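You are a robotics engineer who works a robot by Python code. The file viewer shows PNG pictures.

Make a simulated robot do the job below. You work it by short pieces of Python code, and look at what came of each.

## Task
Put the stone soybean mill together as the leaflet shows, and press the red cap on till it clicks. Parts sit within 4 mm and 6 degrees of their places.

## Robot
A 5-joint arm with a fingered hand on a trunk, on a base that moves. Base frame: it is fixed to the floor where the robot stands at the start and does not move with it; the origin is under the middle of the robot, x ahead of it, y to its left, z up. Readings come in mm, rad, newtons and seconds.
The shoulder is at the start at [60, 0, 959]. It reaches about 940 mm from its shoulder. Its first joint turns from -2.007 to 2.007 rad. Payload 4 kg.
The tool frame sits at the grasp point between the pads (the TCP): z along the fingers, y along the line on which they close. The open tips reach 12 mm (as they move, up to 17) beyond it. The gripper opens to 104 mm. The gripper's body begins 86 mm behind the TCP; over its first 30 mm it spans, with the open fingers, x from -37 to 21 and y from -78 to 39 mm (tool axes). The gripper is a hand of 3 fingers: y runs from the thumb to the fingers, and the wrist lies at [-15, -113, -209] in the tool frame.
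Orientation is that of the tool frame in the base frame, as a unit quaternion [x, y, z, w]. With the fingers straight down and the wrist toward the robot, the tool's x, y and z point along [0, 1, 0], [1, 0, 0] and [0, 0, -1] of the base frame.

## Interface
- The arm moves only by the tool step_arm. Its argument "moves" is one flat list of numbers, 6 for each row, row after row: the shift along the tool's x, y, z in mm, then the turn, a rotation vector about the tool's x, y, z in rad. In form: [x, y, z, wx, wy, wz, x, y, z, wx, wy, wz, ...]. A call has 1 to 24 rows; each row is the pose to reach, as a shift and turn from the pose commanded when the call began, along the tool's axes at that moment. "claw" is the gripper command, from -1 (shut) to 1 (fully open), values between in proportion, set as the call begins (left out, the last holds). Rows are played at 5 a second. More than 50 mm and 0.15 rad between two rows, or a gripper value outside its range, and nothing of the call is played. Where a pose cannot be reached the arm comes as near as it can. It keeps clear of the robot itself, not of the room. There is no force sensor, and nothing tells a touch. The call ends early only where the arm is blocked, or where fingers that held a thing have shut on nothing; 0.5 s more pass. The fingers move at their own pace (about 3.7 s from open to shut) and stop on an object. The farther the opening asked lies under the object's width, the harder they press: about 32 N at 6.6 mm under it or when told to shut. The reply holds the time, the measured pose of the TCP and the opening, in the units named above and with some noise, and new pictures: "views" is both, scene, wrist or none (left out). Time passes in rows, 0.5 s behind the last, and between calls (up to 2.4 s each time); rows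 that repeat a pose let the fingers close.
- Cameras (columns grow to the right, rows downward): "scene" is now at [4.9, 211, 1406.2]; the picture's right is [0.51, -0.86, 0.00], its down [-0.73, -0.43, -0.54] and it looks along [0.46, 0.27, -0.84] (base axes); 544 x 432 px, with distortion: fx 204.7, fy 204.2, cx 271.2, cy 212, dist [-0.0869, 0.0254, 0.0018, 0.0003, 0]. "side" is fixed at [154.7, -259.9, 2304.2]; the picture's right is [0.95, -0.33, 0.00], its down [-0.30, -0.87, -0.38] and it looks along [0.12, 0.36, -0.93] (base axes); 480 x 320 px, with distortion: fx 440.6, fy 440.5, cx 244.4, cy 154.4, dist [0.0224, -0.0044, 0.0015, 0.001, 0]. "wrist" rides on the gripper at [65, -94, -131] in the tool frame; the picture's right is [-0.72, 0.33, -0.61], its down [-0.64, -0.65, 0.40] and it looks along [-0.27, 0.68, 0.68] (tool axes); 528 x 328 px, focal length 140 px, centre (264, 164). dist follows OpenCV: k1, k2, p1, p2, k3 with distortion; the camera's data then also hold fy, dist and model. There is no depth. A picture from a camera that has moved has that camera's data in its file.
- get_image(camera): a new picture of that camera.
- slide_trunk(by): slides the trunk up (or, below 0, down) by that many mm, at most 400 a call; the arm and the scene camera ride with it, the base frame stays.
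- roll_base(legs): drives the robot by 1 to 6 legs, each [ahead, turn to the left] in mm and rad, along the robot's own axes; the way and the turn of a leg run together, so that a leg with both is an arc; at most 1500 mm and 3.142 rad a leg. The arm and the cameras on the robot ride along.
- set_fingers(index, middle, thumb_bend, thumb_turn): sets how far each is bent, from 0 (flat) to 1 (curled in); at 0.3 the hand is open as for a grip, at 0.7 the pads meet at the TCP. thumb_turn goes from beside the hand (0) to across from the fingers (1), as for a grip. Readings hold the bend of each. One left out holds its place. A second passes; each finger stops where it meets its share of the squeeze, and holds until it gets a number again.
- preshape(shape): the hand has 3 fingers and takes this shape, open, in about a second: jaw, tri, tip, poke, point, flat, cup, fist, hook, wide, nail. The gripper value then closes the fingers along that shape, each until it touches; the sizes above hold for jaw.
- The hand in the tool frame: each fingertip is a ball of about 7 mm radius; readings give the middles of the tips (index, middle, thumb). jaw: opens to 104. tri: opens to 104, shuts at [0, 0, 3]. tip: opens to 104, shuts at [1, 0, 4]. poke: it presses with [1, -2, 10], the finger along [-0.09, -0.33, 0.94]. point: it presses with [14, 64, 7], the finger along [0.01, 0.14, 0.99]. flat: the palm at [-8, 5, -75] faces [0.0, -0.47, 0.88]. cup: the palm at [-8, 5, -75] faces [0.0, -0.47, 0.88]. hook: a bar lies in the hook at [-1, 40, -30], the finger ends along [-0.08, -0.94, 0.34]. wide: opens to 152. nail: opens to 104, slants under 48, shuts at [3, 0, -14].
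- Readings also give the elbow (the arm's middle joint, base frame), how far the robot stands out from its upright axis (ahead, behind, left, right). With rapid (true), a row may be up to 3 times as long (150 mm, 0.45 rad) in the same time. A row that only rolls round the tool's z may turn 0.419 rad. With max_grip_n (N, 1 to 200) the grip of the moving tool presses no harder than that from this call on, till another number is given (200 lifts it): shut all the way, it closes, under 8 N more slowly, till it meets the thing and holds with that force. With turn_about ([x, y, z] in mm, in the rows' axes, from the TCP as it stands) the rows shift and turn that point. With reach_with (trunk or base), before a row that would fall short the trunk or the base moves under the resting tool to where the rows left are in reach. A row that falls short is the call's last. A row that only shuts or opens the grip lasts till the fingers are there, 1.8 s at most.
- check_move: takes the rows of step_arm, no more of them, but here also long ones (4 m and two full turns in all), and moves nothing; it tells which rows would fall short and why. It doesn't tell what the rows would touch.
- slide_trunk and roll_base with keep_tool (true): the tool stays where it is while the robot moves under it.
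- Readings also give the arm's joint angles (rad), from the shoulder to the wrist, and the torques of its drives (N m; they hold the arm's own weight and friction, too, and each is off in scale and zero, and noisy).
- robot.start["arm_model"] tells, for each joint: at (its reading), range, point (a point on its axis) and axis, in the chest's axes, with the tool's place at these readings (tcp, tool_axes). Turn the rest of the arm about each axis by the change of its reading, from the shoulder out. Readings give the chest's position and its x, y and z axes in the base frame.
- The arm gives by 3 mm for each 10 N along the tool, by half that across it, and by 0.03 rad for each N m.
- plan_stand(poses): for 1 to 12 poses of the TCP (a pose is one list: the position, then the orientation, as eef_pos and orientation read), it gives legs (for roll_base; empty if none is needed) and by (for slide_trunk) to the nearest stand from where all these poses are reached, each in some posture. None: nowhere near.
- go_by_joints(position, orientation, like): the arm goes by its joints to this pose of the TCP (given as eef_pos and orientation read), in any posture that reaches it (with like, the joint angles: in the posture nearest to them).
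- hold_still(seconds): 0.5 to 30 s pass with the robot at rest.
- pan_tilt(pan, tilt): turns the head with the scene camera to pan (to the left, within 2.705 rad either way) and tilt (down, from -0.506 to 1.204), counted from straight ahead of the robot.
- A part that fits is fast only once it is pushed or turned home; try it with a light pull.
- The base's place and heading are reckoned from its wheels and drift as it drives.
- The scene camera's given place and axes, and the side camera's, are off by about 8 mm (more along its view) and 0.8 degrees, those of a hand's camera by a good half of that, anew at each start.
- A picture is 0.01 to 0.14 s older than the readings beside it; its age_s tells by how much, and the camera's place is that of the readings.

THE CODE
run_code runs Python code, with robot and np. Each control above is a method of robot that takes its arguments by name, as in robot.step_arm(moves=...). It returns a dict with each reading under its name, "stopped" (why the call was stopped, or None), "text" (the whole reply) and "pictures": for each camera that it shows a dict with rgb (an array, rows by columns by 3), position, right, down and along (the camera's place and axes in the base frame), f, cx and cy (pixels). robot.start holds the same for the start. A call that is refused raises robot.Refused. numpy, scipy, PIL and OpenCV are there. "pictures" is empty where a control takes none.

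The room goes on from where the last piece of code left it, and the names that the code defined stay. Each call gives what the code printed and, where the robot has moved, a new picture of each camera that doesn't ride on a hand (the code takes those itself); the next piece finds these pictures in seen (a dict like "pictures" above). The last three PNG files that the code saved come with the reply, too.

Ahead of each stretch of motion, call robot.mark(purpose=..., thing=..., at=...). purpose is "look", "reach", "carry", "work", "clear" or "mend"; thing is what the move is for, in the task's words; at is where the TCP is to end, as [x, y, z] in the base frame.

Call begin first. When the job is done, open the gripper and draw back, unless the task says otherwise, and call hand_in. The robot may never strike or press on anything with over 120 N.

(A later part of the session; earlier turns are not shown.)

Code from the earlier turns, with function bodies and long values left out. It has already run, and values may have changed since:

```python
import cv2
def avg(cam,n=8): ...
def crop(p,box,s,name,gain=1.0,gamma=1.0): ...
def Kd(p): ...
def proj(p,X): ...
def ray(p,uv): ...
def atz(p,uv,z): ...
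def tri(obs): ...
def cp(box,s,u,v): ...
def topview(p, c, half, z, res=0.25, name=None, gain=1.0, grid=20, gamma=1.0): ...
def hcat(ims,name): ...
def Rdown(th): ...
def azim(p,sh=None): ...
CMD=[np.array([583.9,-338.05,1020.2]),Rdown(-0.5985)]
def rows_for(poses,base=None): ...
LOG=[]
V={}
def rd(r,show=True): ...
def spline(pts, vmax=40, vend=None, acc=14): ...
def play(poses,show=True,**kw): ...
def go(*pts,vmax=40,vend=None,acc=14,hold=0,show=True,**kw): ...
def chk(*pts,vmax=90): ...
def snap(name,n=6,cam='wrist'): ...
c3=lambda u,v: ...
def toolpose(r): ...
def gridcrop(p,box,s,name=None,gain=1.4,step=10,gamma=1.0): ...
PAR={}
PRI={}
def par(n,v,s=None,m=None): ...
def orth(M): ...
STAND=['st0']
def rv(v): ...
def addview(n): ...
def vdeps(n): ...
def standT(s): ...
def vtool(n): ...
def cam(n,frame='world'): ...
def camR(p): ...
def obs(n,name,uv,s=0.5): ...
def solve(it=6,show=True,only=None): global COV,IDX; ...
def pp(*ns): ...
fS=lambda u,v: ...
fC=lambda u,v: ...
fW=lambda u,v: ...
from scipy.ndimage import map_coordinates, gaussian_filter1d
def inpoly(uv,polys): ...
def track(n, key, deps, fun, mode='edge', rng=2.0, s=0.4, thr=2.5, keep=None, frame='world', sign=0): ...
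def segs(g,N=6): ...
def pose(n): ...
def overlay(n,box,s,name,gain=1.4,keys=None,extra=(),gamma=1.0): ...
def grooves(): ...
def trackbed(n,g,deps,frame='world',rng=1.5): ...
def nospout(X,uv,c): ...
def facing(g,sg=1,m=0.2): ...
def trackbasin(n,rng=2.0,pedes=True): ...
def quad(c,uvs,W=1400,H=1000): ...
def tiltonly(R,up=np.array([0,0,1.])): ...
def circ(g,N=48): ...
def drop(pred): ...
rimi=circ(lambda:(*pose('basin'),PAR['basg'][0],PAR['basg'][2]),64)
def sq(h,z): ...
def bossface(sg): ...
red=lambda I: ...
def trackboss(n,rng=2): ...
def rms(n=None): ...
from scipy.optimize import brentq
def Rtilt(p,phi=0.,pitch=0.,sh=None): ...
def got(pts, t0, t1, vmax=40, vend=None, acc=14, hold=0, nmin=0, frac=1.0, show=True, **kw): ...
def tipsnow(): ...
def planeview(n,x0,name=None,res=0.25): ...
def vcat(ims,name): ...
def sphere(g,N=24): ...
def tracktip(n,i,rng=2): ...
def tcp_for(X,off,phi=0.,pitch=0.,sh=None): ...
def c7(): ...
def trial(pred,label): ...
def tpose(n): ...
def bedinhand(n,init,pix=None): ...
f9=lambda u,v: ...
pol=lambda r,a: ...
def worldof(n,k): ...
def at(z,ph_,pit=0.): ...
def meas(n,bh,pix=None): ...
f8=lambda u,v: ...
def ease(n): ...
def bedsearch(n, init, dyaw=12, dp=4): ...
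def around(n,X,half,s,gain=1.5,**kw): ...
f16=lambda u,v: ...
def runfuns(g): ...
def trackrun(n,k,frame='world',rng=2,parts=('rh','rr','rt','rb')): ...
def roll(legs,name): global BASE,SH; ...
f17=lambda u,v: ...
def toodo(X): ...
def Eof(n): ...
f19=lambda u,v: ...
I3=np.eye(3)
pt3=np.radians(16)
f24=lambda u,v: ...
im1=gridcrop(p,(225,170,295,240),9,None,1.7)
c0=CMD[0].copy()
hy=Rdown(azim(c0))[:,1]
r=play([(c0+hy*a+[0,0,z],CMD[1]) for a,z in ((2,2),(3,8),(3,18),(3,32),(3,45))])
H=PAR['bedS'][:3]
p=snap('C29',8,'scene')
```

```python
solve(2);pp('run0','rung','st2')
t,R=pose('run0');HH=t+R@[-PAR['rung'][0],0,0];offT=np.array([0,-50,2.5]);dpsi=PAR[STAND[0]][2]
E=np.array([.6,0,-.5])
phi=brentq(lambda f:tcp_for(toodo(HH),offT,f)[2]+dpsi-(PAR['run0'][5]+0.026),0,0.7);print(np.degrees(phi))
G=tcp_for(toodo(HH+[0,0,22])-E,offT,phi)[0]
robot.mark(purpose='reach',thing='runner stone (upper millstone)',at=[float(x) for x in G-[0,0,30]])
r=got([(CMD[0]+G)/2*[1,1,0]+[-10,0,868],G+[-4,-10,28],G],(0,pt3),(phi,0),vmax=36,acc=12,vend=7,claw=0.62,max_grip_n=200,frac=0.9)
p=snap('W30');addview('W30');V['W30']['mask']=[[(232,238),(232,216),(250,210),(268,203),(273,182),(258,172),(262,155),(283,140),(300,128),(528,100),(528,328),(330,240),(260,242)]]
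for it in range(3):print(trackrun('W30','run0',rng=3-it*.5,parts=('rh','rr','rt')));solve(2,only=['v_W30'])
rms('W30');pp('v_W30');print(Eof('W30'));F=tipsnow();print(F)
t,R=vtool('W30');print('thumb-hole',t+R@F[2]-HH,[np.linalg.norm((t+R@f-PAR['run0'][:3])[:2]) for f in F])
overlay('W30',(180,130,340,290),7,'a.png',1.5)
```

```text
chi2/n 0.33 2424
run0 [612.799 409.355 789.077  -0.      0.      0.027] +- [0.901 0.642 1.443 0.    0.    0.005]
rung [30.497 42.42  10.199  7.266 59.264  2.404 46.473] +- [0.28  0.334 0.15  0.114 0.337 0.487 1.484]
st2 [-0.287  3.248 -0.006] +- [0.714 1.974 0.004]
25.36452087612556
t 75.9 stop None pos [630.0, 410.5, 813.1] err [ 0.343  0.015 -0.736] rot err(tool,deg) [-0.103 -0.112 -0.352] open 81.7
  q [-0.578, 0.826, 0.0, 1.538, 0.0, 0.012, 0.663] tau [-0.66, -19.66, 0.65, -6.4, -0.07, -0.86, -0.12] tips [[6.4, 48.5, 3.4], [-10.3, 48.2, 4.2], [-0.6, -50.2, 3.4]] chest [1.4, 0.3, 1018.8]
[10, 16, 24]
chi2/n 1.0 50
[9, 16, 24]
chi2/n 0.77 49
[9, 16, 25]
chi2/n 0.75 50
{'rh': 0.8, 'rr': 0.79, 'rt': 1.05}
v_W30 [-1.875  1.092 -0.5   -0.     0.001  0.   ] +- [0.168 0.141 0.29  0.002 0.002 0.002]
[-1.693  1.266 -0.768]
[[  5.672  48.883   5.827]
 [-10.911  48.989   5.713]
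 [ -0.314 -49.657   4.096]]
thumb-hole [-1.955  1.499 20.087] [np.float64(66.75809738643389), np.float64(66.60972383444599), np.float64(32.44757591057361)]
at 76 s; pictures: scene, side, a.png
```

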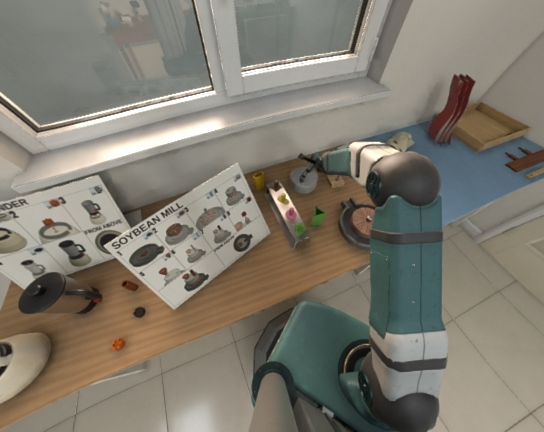

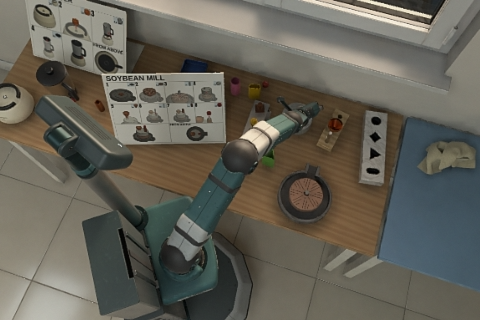

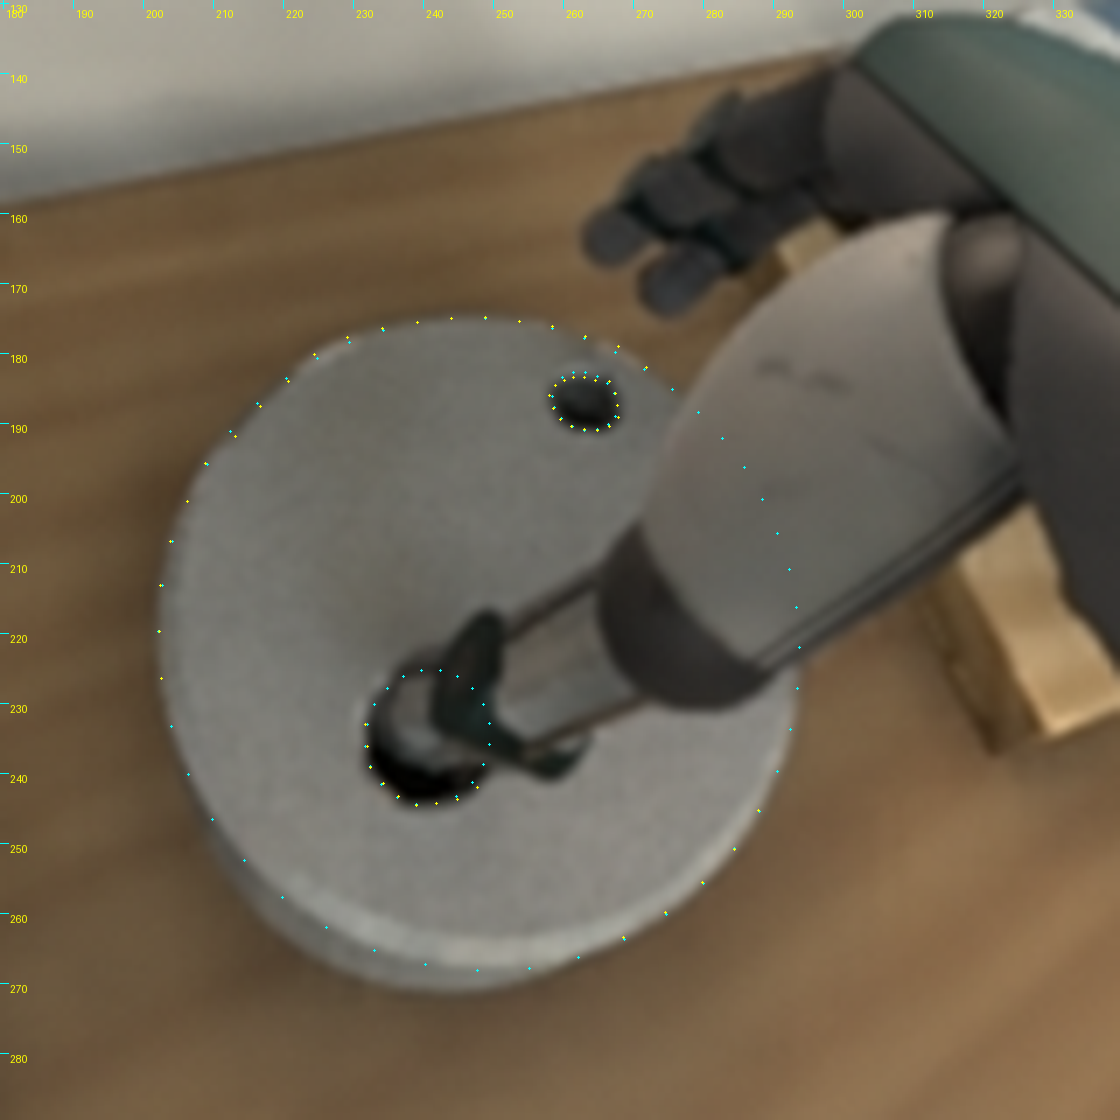

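```python
def chamfsil(g,N=48):
    a=np.arange(N)*2*np.pi/N;E_=np.stack([np.cos(a),np.sin(a),0*a],1);Tn=np.stack([-np.sin(a),np.cos(a),0*a],1)
    def fun(c):
        t,R,r,ch=g();R=tiltonly(R);d=E_*r-(c-t)@R;w=1/(1+np.exp(-((d*E_).sum(1)+d[:,2])/5))[:,None]
        return t+(E_*(r-ch*w)+(1-w)*[0,0,-ch])@R.T,Tn@R.T
    return fun
def runfuns(g):
    G_=lambda:PAR['rung']
    def h(i,sg):
        def f():
            t,R=g();return t+R@[sg*G_()[i],0,0],R,-0.9,G_()[2+i]
        return f
    return {'rh':circ(h(0,-1),20),'rr':circ(h(1,1),16),'rt':chamfsil(lambda:(*g(),G_()[4],G_()[5])),'rb':circ(lambda:(*g(),-G_()[6],G_()[4])),'rf':circ(lambda:(*g(),0,G_()[4]-G_()[5]))}
def trackrun(n,k,frame='world',rng=2,parts=('rh','rr','rt','rb')):
    g=(lambda:pose(k)) if frame=='world' else (lambda:tpose(k));F=runfuns(g);o=[]
    for nm in parts:
        keep={'rt':facing(lambda:g()[0],-1,0.0),'rb':facing(lambda:g()[0],1,0.25),'rf':facing(lambda:g()[0],1,0.0)}.get(nm)
        o.append(int(track(n,nm,[k,'rung'],F[nm],rng=rng if nm!='rf' else min(rng,1.5),s={'rh':.5,'rr':.5,'rt':.4,'rb':.6,'rf':.6}[nm],keep=keep,frame=frame)))
    return o
PRI['rung'][0][5]=3.5;PRI['rung'][1][5]=1;PAR['rung'][5]=3.5
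for it in range(2):
    print([trackrun(n,'run0',rng=(2.5 if n[0]=='W' else 1.3)-it*.3,parts=pp_) for n,pp_ in (('W16',('rh','rr','rt')),('W30',('rh','rr','rt','rb','rf')),('W17',('rh','rr','rt','rb')),('W11',('rt','rb')),('W13',('rb',)),('S0',('rt','rb')),('C0',('rt','rb')))],tracktip('W30',0),tracktip('W30',1));solve(2)
pp('run0','rung','st2','v_W30','m_wrist','bedS','basin');rms('W30');rms('W17');print(Eof('W30'))
F=np.array(LOG[-1]['fingertips']);t,R=pose('run0');HH=t+R@[-PAR['rung'][0],0,0]
t,R=vtool('W30');print('thumb-hole',t+R@F[2]-HH,[np.linalg.norm((t+R@f-PAR['run0'][:3])[:2]) for f in F],np.degrees(np.arctan2(R[1,1],R[0,1])))
```

```text
[[20, 16, 48], [9, 16, 24, 6, 9], [20, 16, 23, 7], [18, 18], [17], [25, 19], [25, 18]] 12 12
chi2/n 0.37 2604
[[20, 16, 48], [9, 16, 25, 7, 9], [20, 16, 24, 7], [15, 18], [17], [26, 20], [24, 19]] 12 12
chi2/n 0.35 2606
run0 [613.287 409.267 789.677   0.     -0.      0.024] +- [0.846 0.554 0.912 0.    0.    0.003]
rung [30.362 41.716 10.524  7.225 59.463  3.198 47.113] +- [0.16  0.2   0.071 0.098 0.173 0.197 0.512]
st2 [-0.083  1.481 -0.002] +- [0.673 1.408 0.002]
v_W30 [-0.551  0.417 -0.178  0.     0.001 -0.001] +- [0.608 0.552 0.455 0.002 0.002 0.002]
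m_wrist [ 1.909 -2.189 -4.91   0.001  0.    -0.003] +- [0.477 0.442 0.906 0.002 0.002 0.001]
bedS [525.064 102.62  804.689  -0.     -0.      0.924] +- [0.611 0.389 0.761 0.005 0.005 0.003]
basin [524.347 103.225 738.986  -0.     -0.      0.93 ] +- [0.59  0.382 0.79  0.    0.    0.013]
{'rh': 0.86, 'rr': 0.63, 'rt': 1.0, 'rb': 0.28, 'rf': 0.46, 'tip0': 0.28, 'tip1': 0.28}
{'hopt': 0.43, 'rr': 1.07, 'tip0': 0.89, 'tip1': 0.52, 'rh': 0.35, 'rt': 1.75, 'rb': 0.71}
[-0.369  0.591 -0.446]
thumb-hole [-3.133  0.749 20.294] [np.float64(65.80338645283014), np.float64(65.2976323076324), np.float64(33.486549919594644)] 3.4727737686290467
at 76 s; pictures: none, as the robot has not moved
```

```python
E=Eof('W30');offT=np.array([-0.4,-51.6,3.0]);dpsi=PAR[STAND[0]][2]
phi0=phi;phi=phi0+0.005
XT=toodo(HH+[0,1.3,-7])-E
G=tcp_for(XT,offT,phi)[0]
Q=[CMD[0]*.4+.6*(G+[0,0,22]),G+[0,0,19],G+[0,0,14],G+[0,0,10],G+[0,0,7]]
r=play([(q,Rtilt(q,phi)[0]) for q in Q],claw=0.69)
p=snap('W31',4);addview('W31');im1=gridcrop(p,(200,140,320,280),6,None,1.5)
if r['eef_pos'][2]-CMD[0][2]<2:
    r=play([(q,Rtilt(q,phi)[0]) for q in (G+[0,0,4],G+[0,0,1.5],G)])
p=snap('W32',4);addview('W32');hcat([im1,gridcrop(p,(200,140,320,280),6,None,1.5)],'a.png')
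```

```text
t 77.3 stop None pos [633.5, 411.7, 791.7] err [-0.716  1.17  -1.3  ] rot err(tool,deg) [ 0.104 -0.074 -0.108] open 85.8
  q [-0.576, 0.874, 0.0, 1.515, 0.0, -0.014, 0.672] tau [-0.81, -20.87, 0.22, -6.27, -0.07, -0.87, -0.03] tips [[6.1, 50.7, 3.6], [-11.1, 51.5, 3.9], [-0.1, -51.4, 2.8]] chest [1.4, 0.3, 1018.8]
t 78.1 stop None pos [633.7, 411.2, 786.0] err [-0.516  0.67  -0.   ] rot err(tool,deg) [ 0.104 -0.074 -0.108] open 85.8
  q [-0.574, 0.887, 0.0, 1.515, 0.0, -0.028, 0.672] tau [-0.46, -20.49, 0.2, -6.32, -0.04, -0.86, -0.05] tips [[6.1, 50.7, 3.6], [-11.1, 51.5, 3.9], [-0.1, -51.4, 2.8]] chest [1.5, 0.3, 1018.8]
at 78 s; pictures: scene, side, a.png
```

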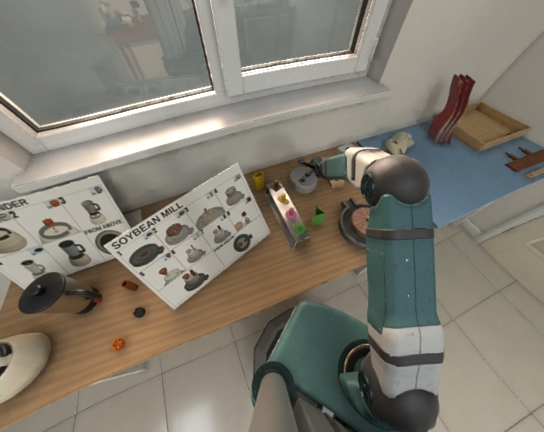

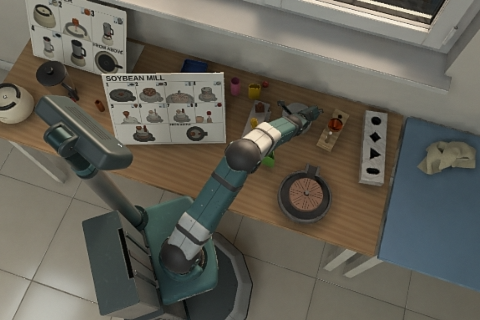

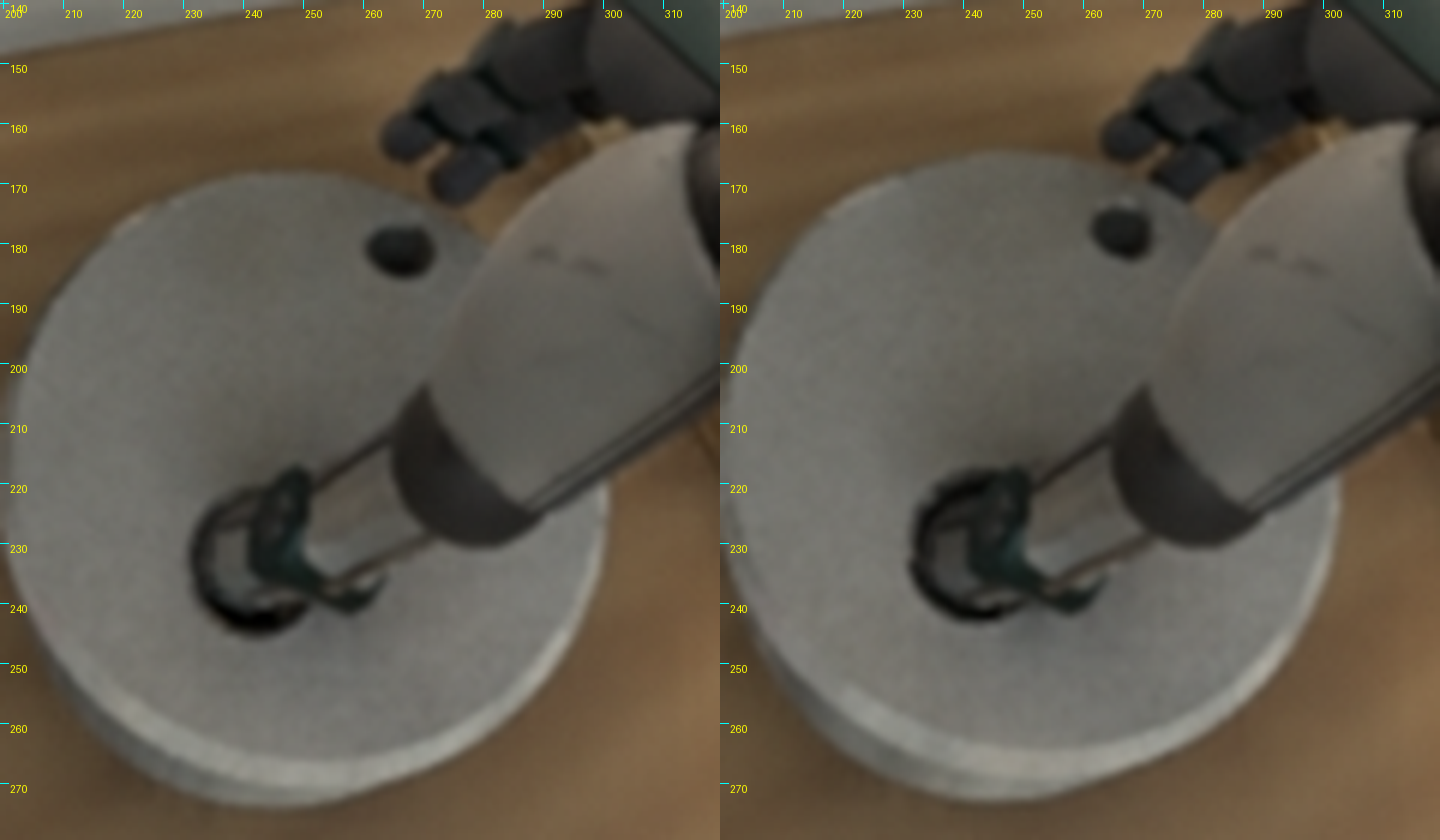

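```python
off=np.array([-1.2,-21,3.3]);X=CMD[0]+CMD[1]@off
P_=[tcp_for(X,off,phi)[:2]]*4+[tcp_for(X-[0,0,5*s],off,phi*(1-s))[:2] for s in ease(13)]
robot.mark(purpose='work',thing='runner stone (upper millstone)',at=[float(x) for x in P_[-1][0]])
r=play(P_,claw=-1,max_grip_n=12)
p=snap('W33');addview('W33');runW=[[(232,234),(234,214),(250,208),(268,201),(273,182),(270,172),(262,168),(262,155),(283,140),(300,128),(528,100),(528,328),(330,240),(260,240)]];V['W33']['mask']=runW
def runinhand(n,init):
    k='rh_'+n;par(k,init,[10,10,3,.04,.04,.3]);V[n]['mask']=runW
    for it in range(4):
        m=trackrun(n,k,'tool',rng=(5,3.5,2.5,2)[it],parts=('rr','rt','rb','rf') if it>1 else ('rr','rt','rb'));solve(2,show=False,only=[k])
    print(m,end=' ');rms(n);print(k,PAR[k][:3],np.degrees(PAR[k][3:]),'+-',np.sqrt(np.diag(COV)))
    t,R=worldof(n,k);print('world top',t,'axis',R[:,2],'yaw',np.degrees(np.arctan2(R[1,0],R[0,0])));return PAR[k].copy()
rh=runinhand('W33',np.array([-21,-1.2,789.7-r['eef_pos'][2],0,0,-.04]))
overlay('W33',(180,130,340,290),7,'a.png',1.5)
```

```text
t 82.7 stop None pos [632.7, 420.8, 784.6] err [ 3.043 -2.131  3.794] rot err(tool,deg) [-0.2    0.361  0.644] open 75.1
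  q [-0.614, 0.944, 0.0, 1.309, 0.0, 0.237, 0.009] tau [-1.14, -16.66, 0.67, -3.96, -0.06, 0.0, -0.57] tips [[5.9, 45.0, 4.3], [-10.4, 44.9, 3.8], [0.2, -44.3, 3.1]] chest [-0.5, -0.5, 1018.4]
[9, 18, 8, 14] {'rr': 0.33, 'rt': 1.42, 'rb': 0.29, 'rf': 0.4}
rh_W33 [-18.61   -1.595   5.368] [-1.527  0.36  -7.856] +- [0.119 0.174 0.251 0.006 0.005 0.01 ]
world top [618.229 409.317 789.836] axis [-0.01   0.019  1.   ] yaw 26.78831522978282
at 83 s; pictures: scene, side, a.png
```

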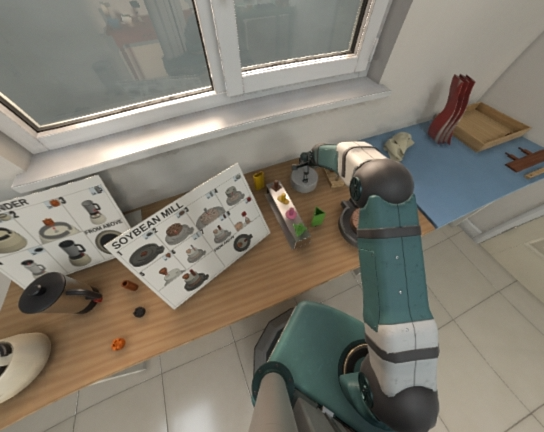

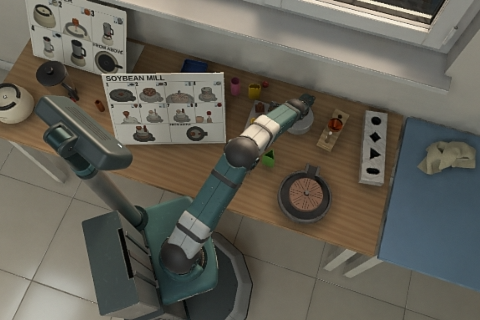

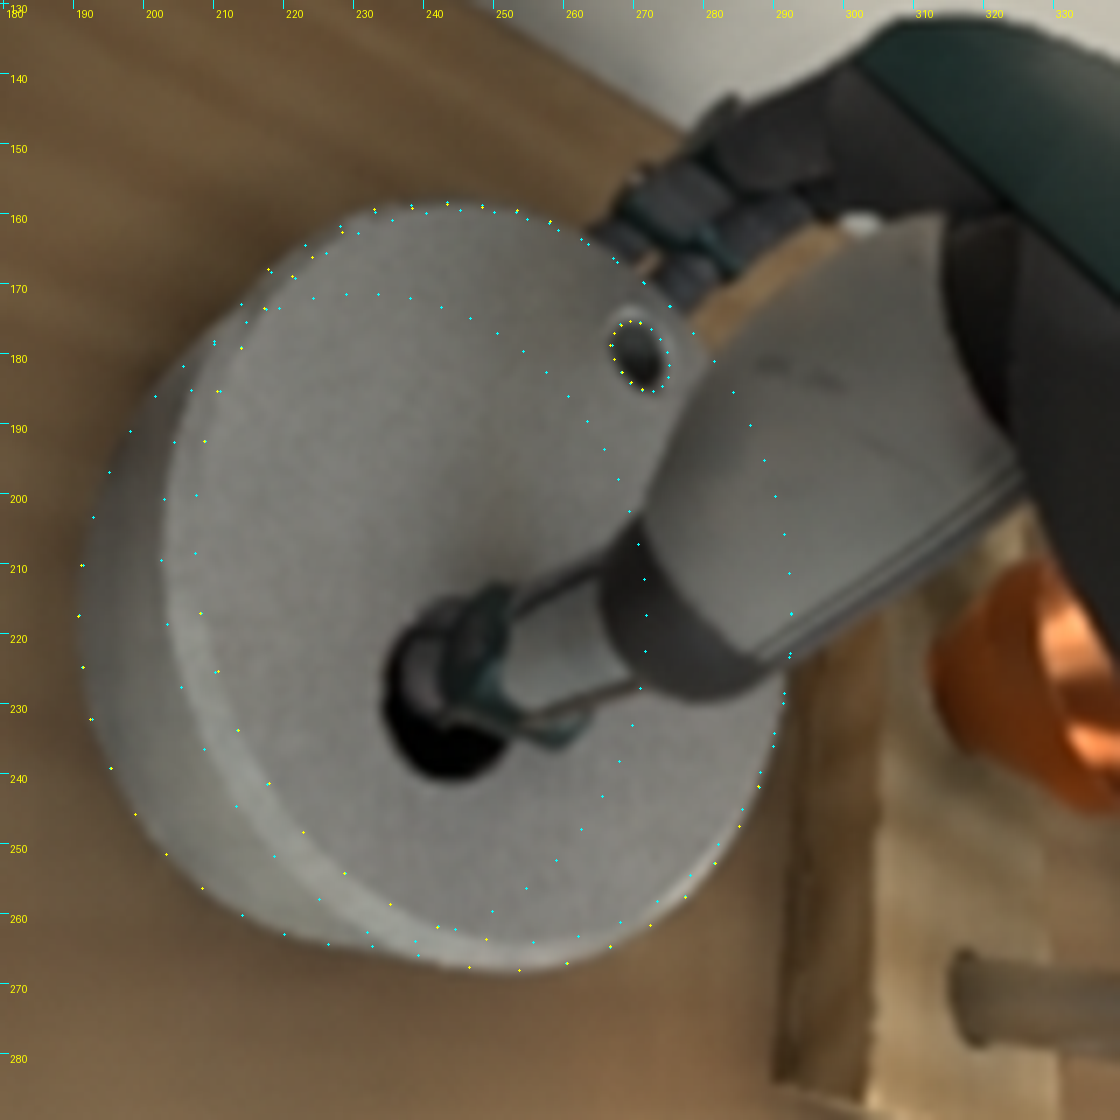

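```python
robot.mark(purpose='carry',thing='runner stone (upper millstone)',at=[543,107,852])
c0=CMD[0]+[1.5,-1,2.5]
r=play([(c0+[0,0,z],Rdown(azim(c0))) for z in (0,0,2,6,12,19)],claw=-1,max_grip_n=200)
p=snap('W34');addview('W34');rh=runinhand('W34',rh-[0,0,1.5,0,0,0])
overlay('W34',(180,130,340,290),7,'a.png',1.5)
```

```text
t 85.0 stop None pos [631.7, 421.5, 800.6] err [ 0.543 -0.431 -1.706] rot err(tool,deg) [-0.102  0.053 -0.26 ] open 68.2
  q [-0.616, 0.909, 0.0, 1.314, 0.0, 0.271, -0.003] tau [-0.83, -31.39, 0.09, -11.76, -0.06, -1.95, 0.01] tips [[7.1, 43.9, 3.4], [-11.1, 44.2, 4.1], [-0.4, -43.4, 2.9]] chest [0.9, 1.4, 1018.6]
[10, 18, 11, 10] {'rr': 0.79, 'rt': 1.25, 'rb': 0.41, 'rf': 0.26}
rh_W34 [-19.197  -1.959   3.918] [-1.325 -0.428 -5.728] +- [0.125 0.203 0.252 0.007 0.005 0.01 ]
world top [617.634 409.741 805.335] axis [-0.021  0.014  1.   ] yaw 29.562787506795914
at 85 s; pictures: scene, side, a.png
```

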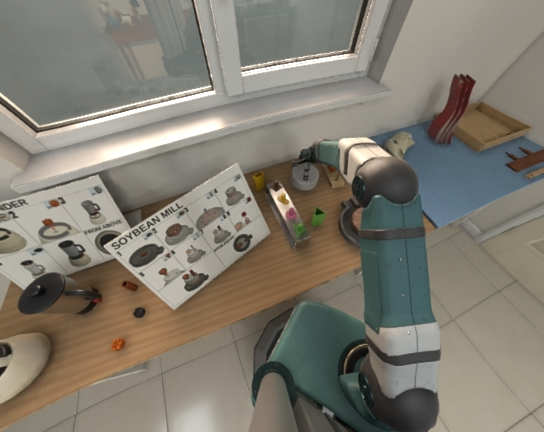

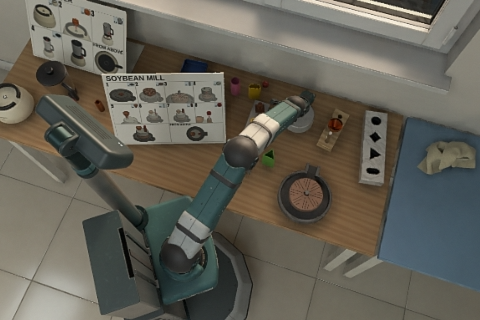

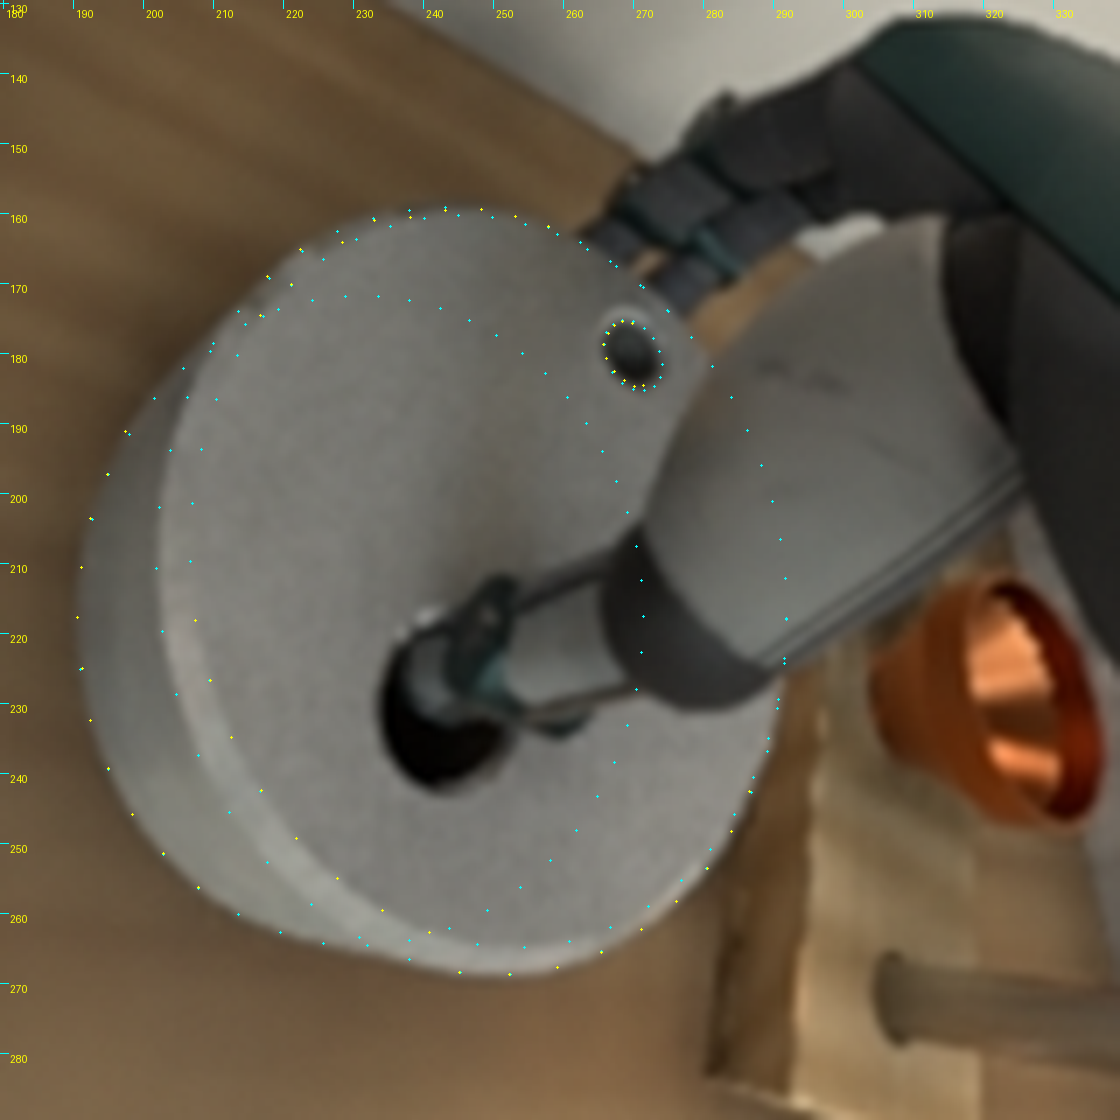

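```python
t,R=tpose('rh_W34');offb=t+R@[0,0,-51];H=PAR['bedS'][:3].copy();E=np.array([.6,-.3,-1.])
G=tcp_for(toodo([H[0],H[1],831])-E,offb)[0];print(G)
c0=CMD[0].copy()
r=go(c0*[1,1,0]+[-10,-40,850],(c0*.55+G*.45)*[1,1,0]+[0,0,884],(c0*.2+G*.8)*[1,1,0]+[0,0,885],G,vmax=24,acc=6)
p=snap('W35');addview('W35');rh=runinhand('W35',rh)
V['W35']['mask']=[[(186,250),(186,190),(215,160),(250,152),(300,128),(528,100),(528,328),(330,280),(220,275)]]
for it in range(3):print(track('W35','rimi',['basin','basg'],rimi,rng=3-it*.5,keep=nospout,s=0.5));solve(2,show=False,only=['v_W35'])
overlay('W35',(130,80,340,290),6,'a.png',1.5)
p=snap('C35',8,'scene');addview('C35');p=snap('S35',8,'side');addview('S35')
t,R=worldof('W35','rh_W35');print('bottom-pin',t+R@[0,0,-51]-H,Eof('W35'))
ex=[circ(lambda:(t,R,-3,59.5)),circ(lambda:(t,R,-47,59.5)),rimi,circ(lambda:(H,I3,-3,60))]
hcat([overlay('S35',(272,155,342,225),9,None,1.6,extra=ex),overlay('C35',(335,185,405,255),9,None,extra=ex)],'b.png')
```

```text
[542.239 109.053 879.067]
t 89.9 stop None pos [543.0, 109.9, 878.6] err [ 0.761  0.847 -0.467] rot err(tool,deg) [ 0.015 -0.161 -0.254] open 68.1
  q [-0.194, 0.264, 0.0, 2.183, 0.0, 0.049, -0.003] tau [-0.88, -18.84, 0.66, -10.21, -0.01, -1.95, 0.0] tips [[7.1, 43.9, 3.4], [-11.1, 44.2, 4.1], [0.7, -42.9, 3.5]] chest [0.8, 1.0, 1018.6]
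[10, 18, 9, 8] {'rr': 0.73, 'rt': 0.45, 'rb': 0.45, 'rf': 0.94}
rh_W35 [-19.319  -1.122   4.965] [-0.433 -0.69  -6.811] +- [0.153 0.181 0.246 0.006 0.006 0.009]
world top [524.449 105.238 884.028] axis [-0.014  0.006  1.   ] yaw 4.216300887371775
30
30
30
bottom-pin [ 0.155  1.708 28.265] [ 0.894 -0.059 -0.078]
at 90 s; pictures: scene, side, a.png, b.png
```

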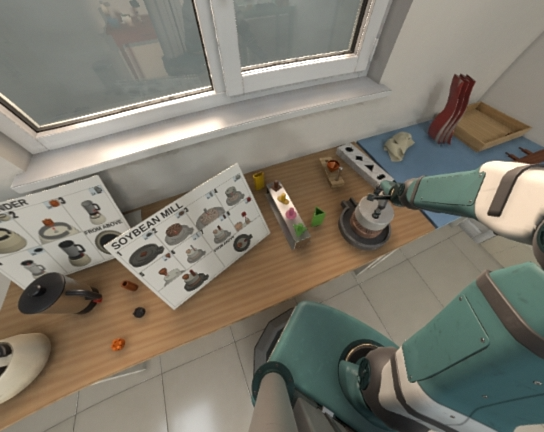

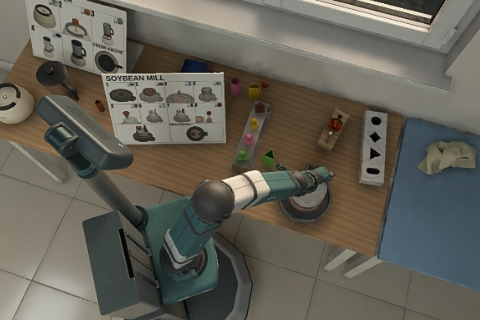

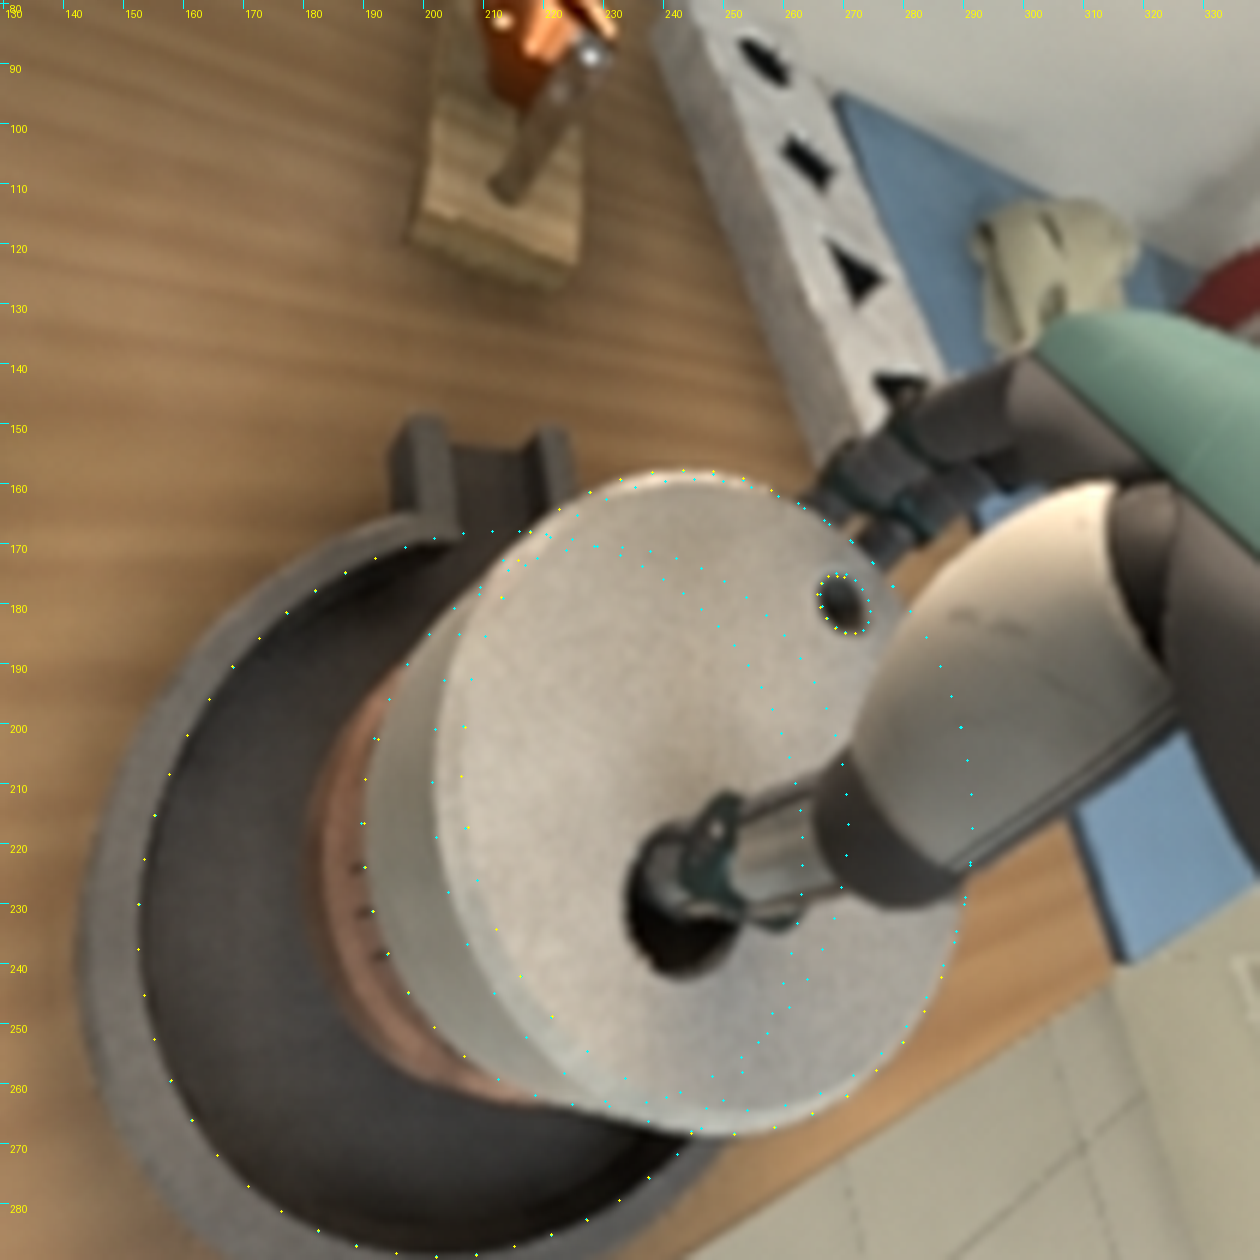

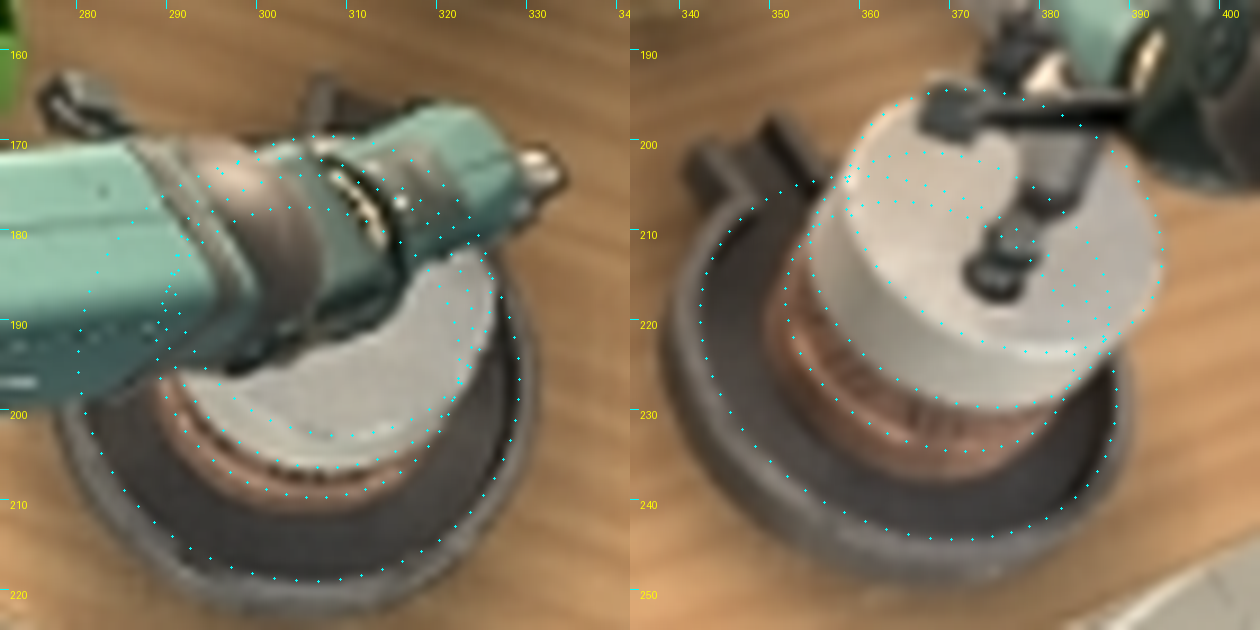

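```python
c0=CMD[0]+[0,-1.4,0];R=Rdown(azim(c0))
r=play([(c0-[0,0,z],R) for z in (3,7,10,12.5,15,17,19)])
if r['eef_pos'][2]-CMD[0][2]<2.5:
    r=play([(c0-[0,0,z],R) for z in (22,25,28,30.5)])
p=snap('W36');addview('W36');rh=runinhand('W36',rh)
runmask=V['W35']['mask'];V['W36']['mask']=runmask
for it in range(3):track('W36','rimi',['basin','basg'],rimi,rng=3-it*.5,keep=nospout,s=0.5);solve(2,show=False,only=['v_W36'])
overlay('W36',(130,80,340,290),6,'a.png',1.5)
t,R=worldof('W36','rh_W36');print('bottom-pin',t+R@[0,0,-51]-H,Eof('W36'))
```

```text
t 91.8 stop None pos [542.8, 107.4, 858.3] err [ 0.561 -0.253 -1.767] rot err(tool,deg) [-0.058 -0.25  -0.253] open 68.1
  q [-0.19, 0.305, 0.0, 2.197, 0.0, -0.007, -0.005] tau [-0.57, -18.86, 0.55, -9.24, -0.04, -1.97, 0.07] tips [[5.5, 43.0, 5.1], [-11.1, 44.2, 4.1], [1.8, -42.6, 3.1]] chest [0.8, 0.9, 1018.6]
t 92.9 stop None pos [543.5, 107.8, 849.4] err [1.261 0.147 0.833] rot err(tool,deg) [ 0.177 -0.146 -0.341] open 65.7
  q [-0.19, 0.332, 0.0, 2.196, 0.0, -0.026, -0.005] tau [-0.24, -16.5, 0.68, -7.77, -0.05, -1.18, -0.11] tips [[5.5, 43.0, 5.1], [-11.1, 44.2, 4.1], [0.0, -42.9, 3.0]] chest [0.8, 0.9, 1018.7]
[10, 18, 8, 9] {'rr': 0.64, 'rt': 0.58, 'rb': 1.33, 'rf': 0.71}
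rh_W36 [-19.687  -1.509   5.437] [ 0.763  0.075 -6.545] +- [0.148 0.172 0.244 0.006 0.006 0.009]
world top [524.038 102.85  854.579] axis [ 0.006 -0.01   1.   ] yaw 4.357056976377845
bottom-pin [-1.363  0.275 -0.667] [ 0.713 -0.558  0.948]
at 93 s; pictures: scene, side, a.png
```

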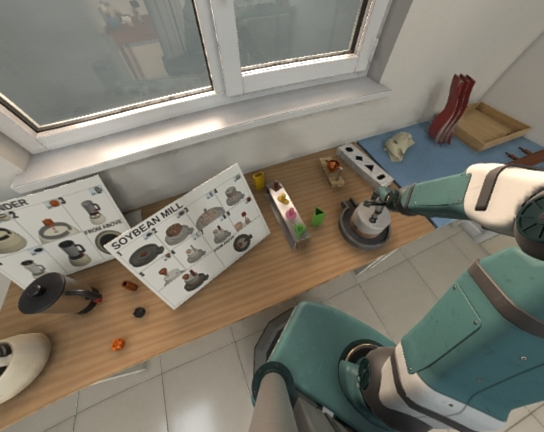

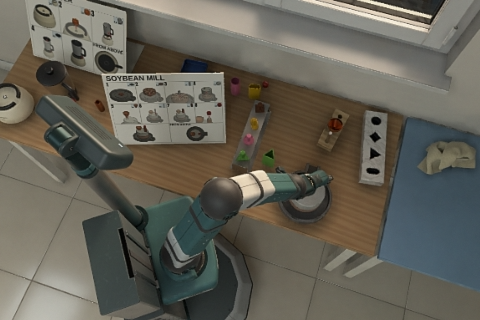

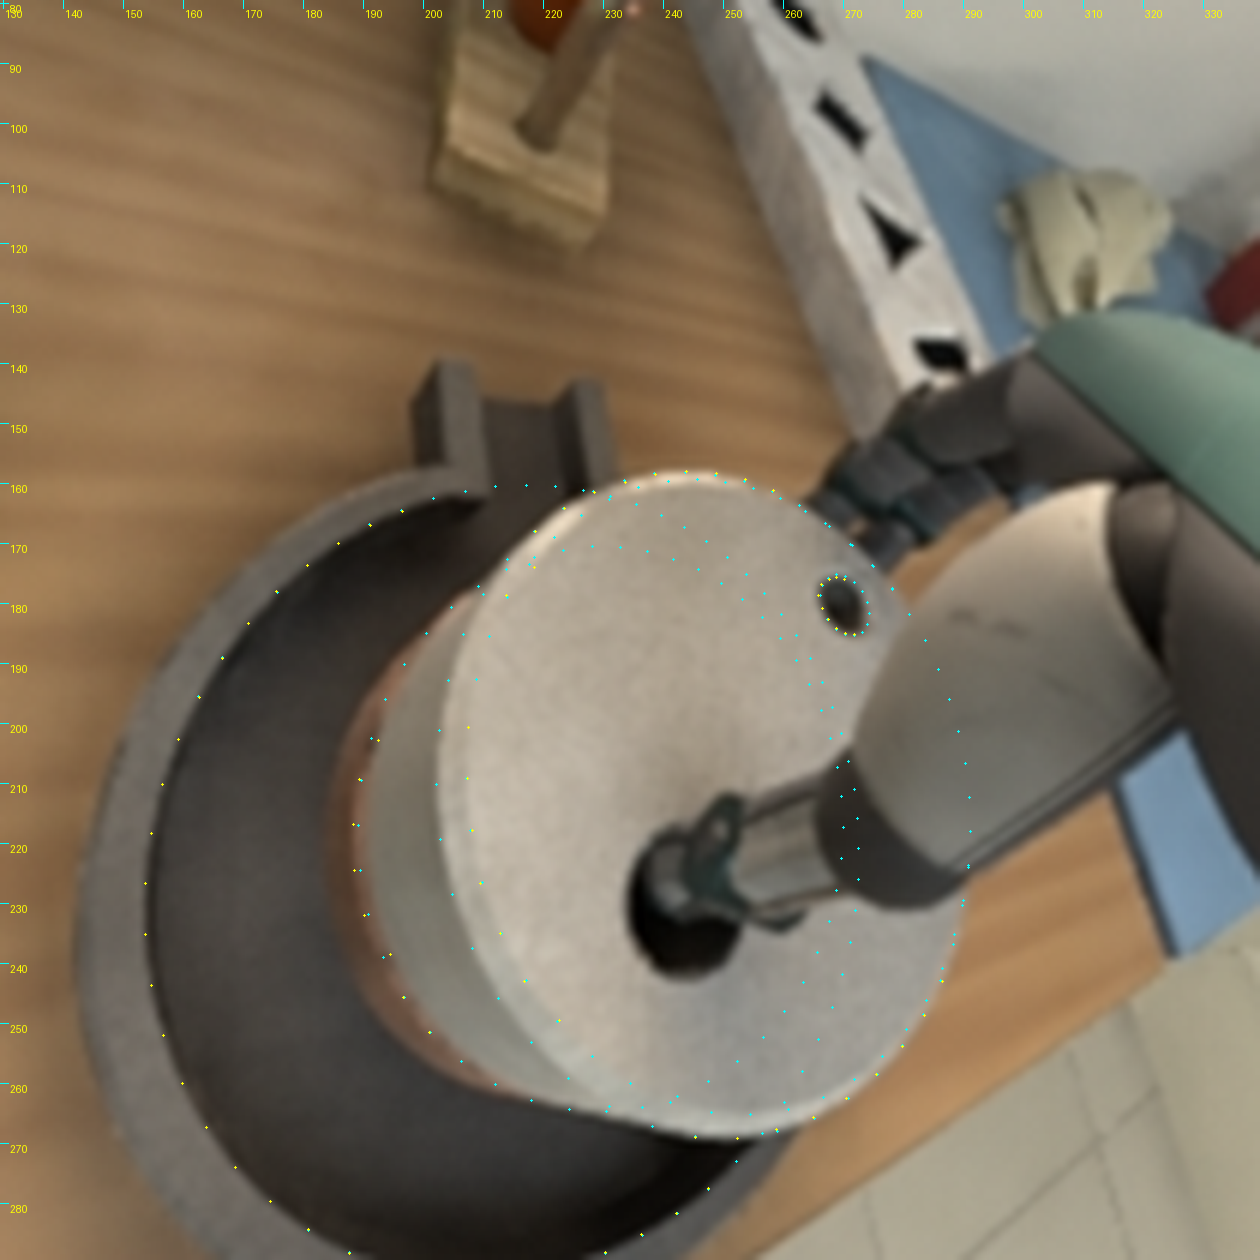

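```python
offT=np.array([-0.2,-50.5,3.0]);E=np.array([.7,-.5,-.5]);RC=np.array([524.8,102.7,846.5])
def thumbat(deg):
    a=np.radians(deg);return tcp_for(toodo(RC-30.4*np.array([np.cos(a),np.sin(a),0]))-E,offT)[:2]
print(thumbat(4.4)[0]-CMD[0])
robot.mark(purpose='work',thing='runner stone (upper millstone)',at=[float(x) for x in thumbat(62)[0]])
r=play([thumbat(4.4)]*3+[thumbat(4.4+(58-4.4)*s) for s in ease(11)],claw=0.64)
p=snap('W37');addview('W37')
def runworld(n,init,k=None,parts=('rr','rt','rf'),mask=None):
    k=k or 'run_'+n
    if k not in PAR:par(k,init,[3,3,5,.003,.003,.5])
    V[n]['mask']=(mask or runW)
    c=cam(n);hull=cv2.convexHull(np.r_[proj(c,circ(lambda:(PAR[k][:3],I3,3,66))(None)[0]),proj(c,circ(lambda:(PAR[k][:3],I3,-80,66))(None)[0])].astype(np.float32))[:,0]
    V[n]['mask']=(mask or runW)+[hull]
    for it in range(3):track(n,'rimi',['basin','basg'],rimi,rng=3-it*.5,keep=nospout,s=0.5);solve(2,show=False,only=['v_'+n])
    V[n]['mask']=(mask or runW)
    if 'rr' in parts and k.startswith('run_'):
        c=cam(n);g=cv2.GaussianBlur(c['rgb'].mean(-1),(0,0),2);A=init[5]+np.radians(np.arange(-25,25,.5))
        uv=proj(c,init[:3]+PAR['rung'][1]*np.stack([np.cos(A),np.sin(A),0*A],1));PAR[k][5]=A[(map_coordinates(g,[uv[:,1],uv[:,0]],order=1)+100*inpoly(uv,V[n]['mask'])).argmin()]
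    for it in range(3):m=trackrun(n,k,rng=3-it*.5,parts=parts);solve(2,show=False,only=[k,'v_'+n])
    print(m,end=' ');rms(n);print(k,PAR[k][:3],np.degrees(PAR[k][3:]),'basin yaw',np.degrees(PAR['basin'][5]),'E',Eof(n),PAR['v_'+n])
runworld('W37',np.array([524.8,102.7,855,0,0,np.radians(48)]))
overlay('W37',(130,80,340,290),6,'a.png',1.5)
```

```text
[0.978 2.511 1.433]
t 96.2 stop None pos [557.2, 82.1, 847.0] err [-0.74 -1.82 -3.  ] rot err(tool,deg) [0.237 0.097 0.343] open 83.7
  q [-0.133, 0.354, 0.0, 2.166, 0.0, -0.019, 0.003] tau [4.41, -13.73, 0.44, -6.97, 0.01, -1.36, -0.75] tips [[5.8, 49.5, 3.7], [-11.3, 50.3, 4.0], [-2.3, -50.5, 3.3]] chest [-0.0, 1.0, 1018.8]
[16, 29, 12] {'rimi': 0.23, 'rr': 0.84, 'rt': 0.63, 'rf': 0.36}
run_W37 [524.532 100.557 854.036] [ 0.019  0.075 47.531] basin yaw 53.274098680051985 E [-1.291 -2.299 -2.035] [-0.501 -0.529  0.225 -0.001 -0.     0.   ]
at 96 s; pictures: scene, side, a.png
```

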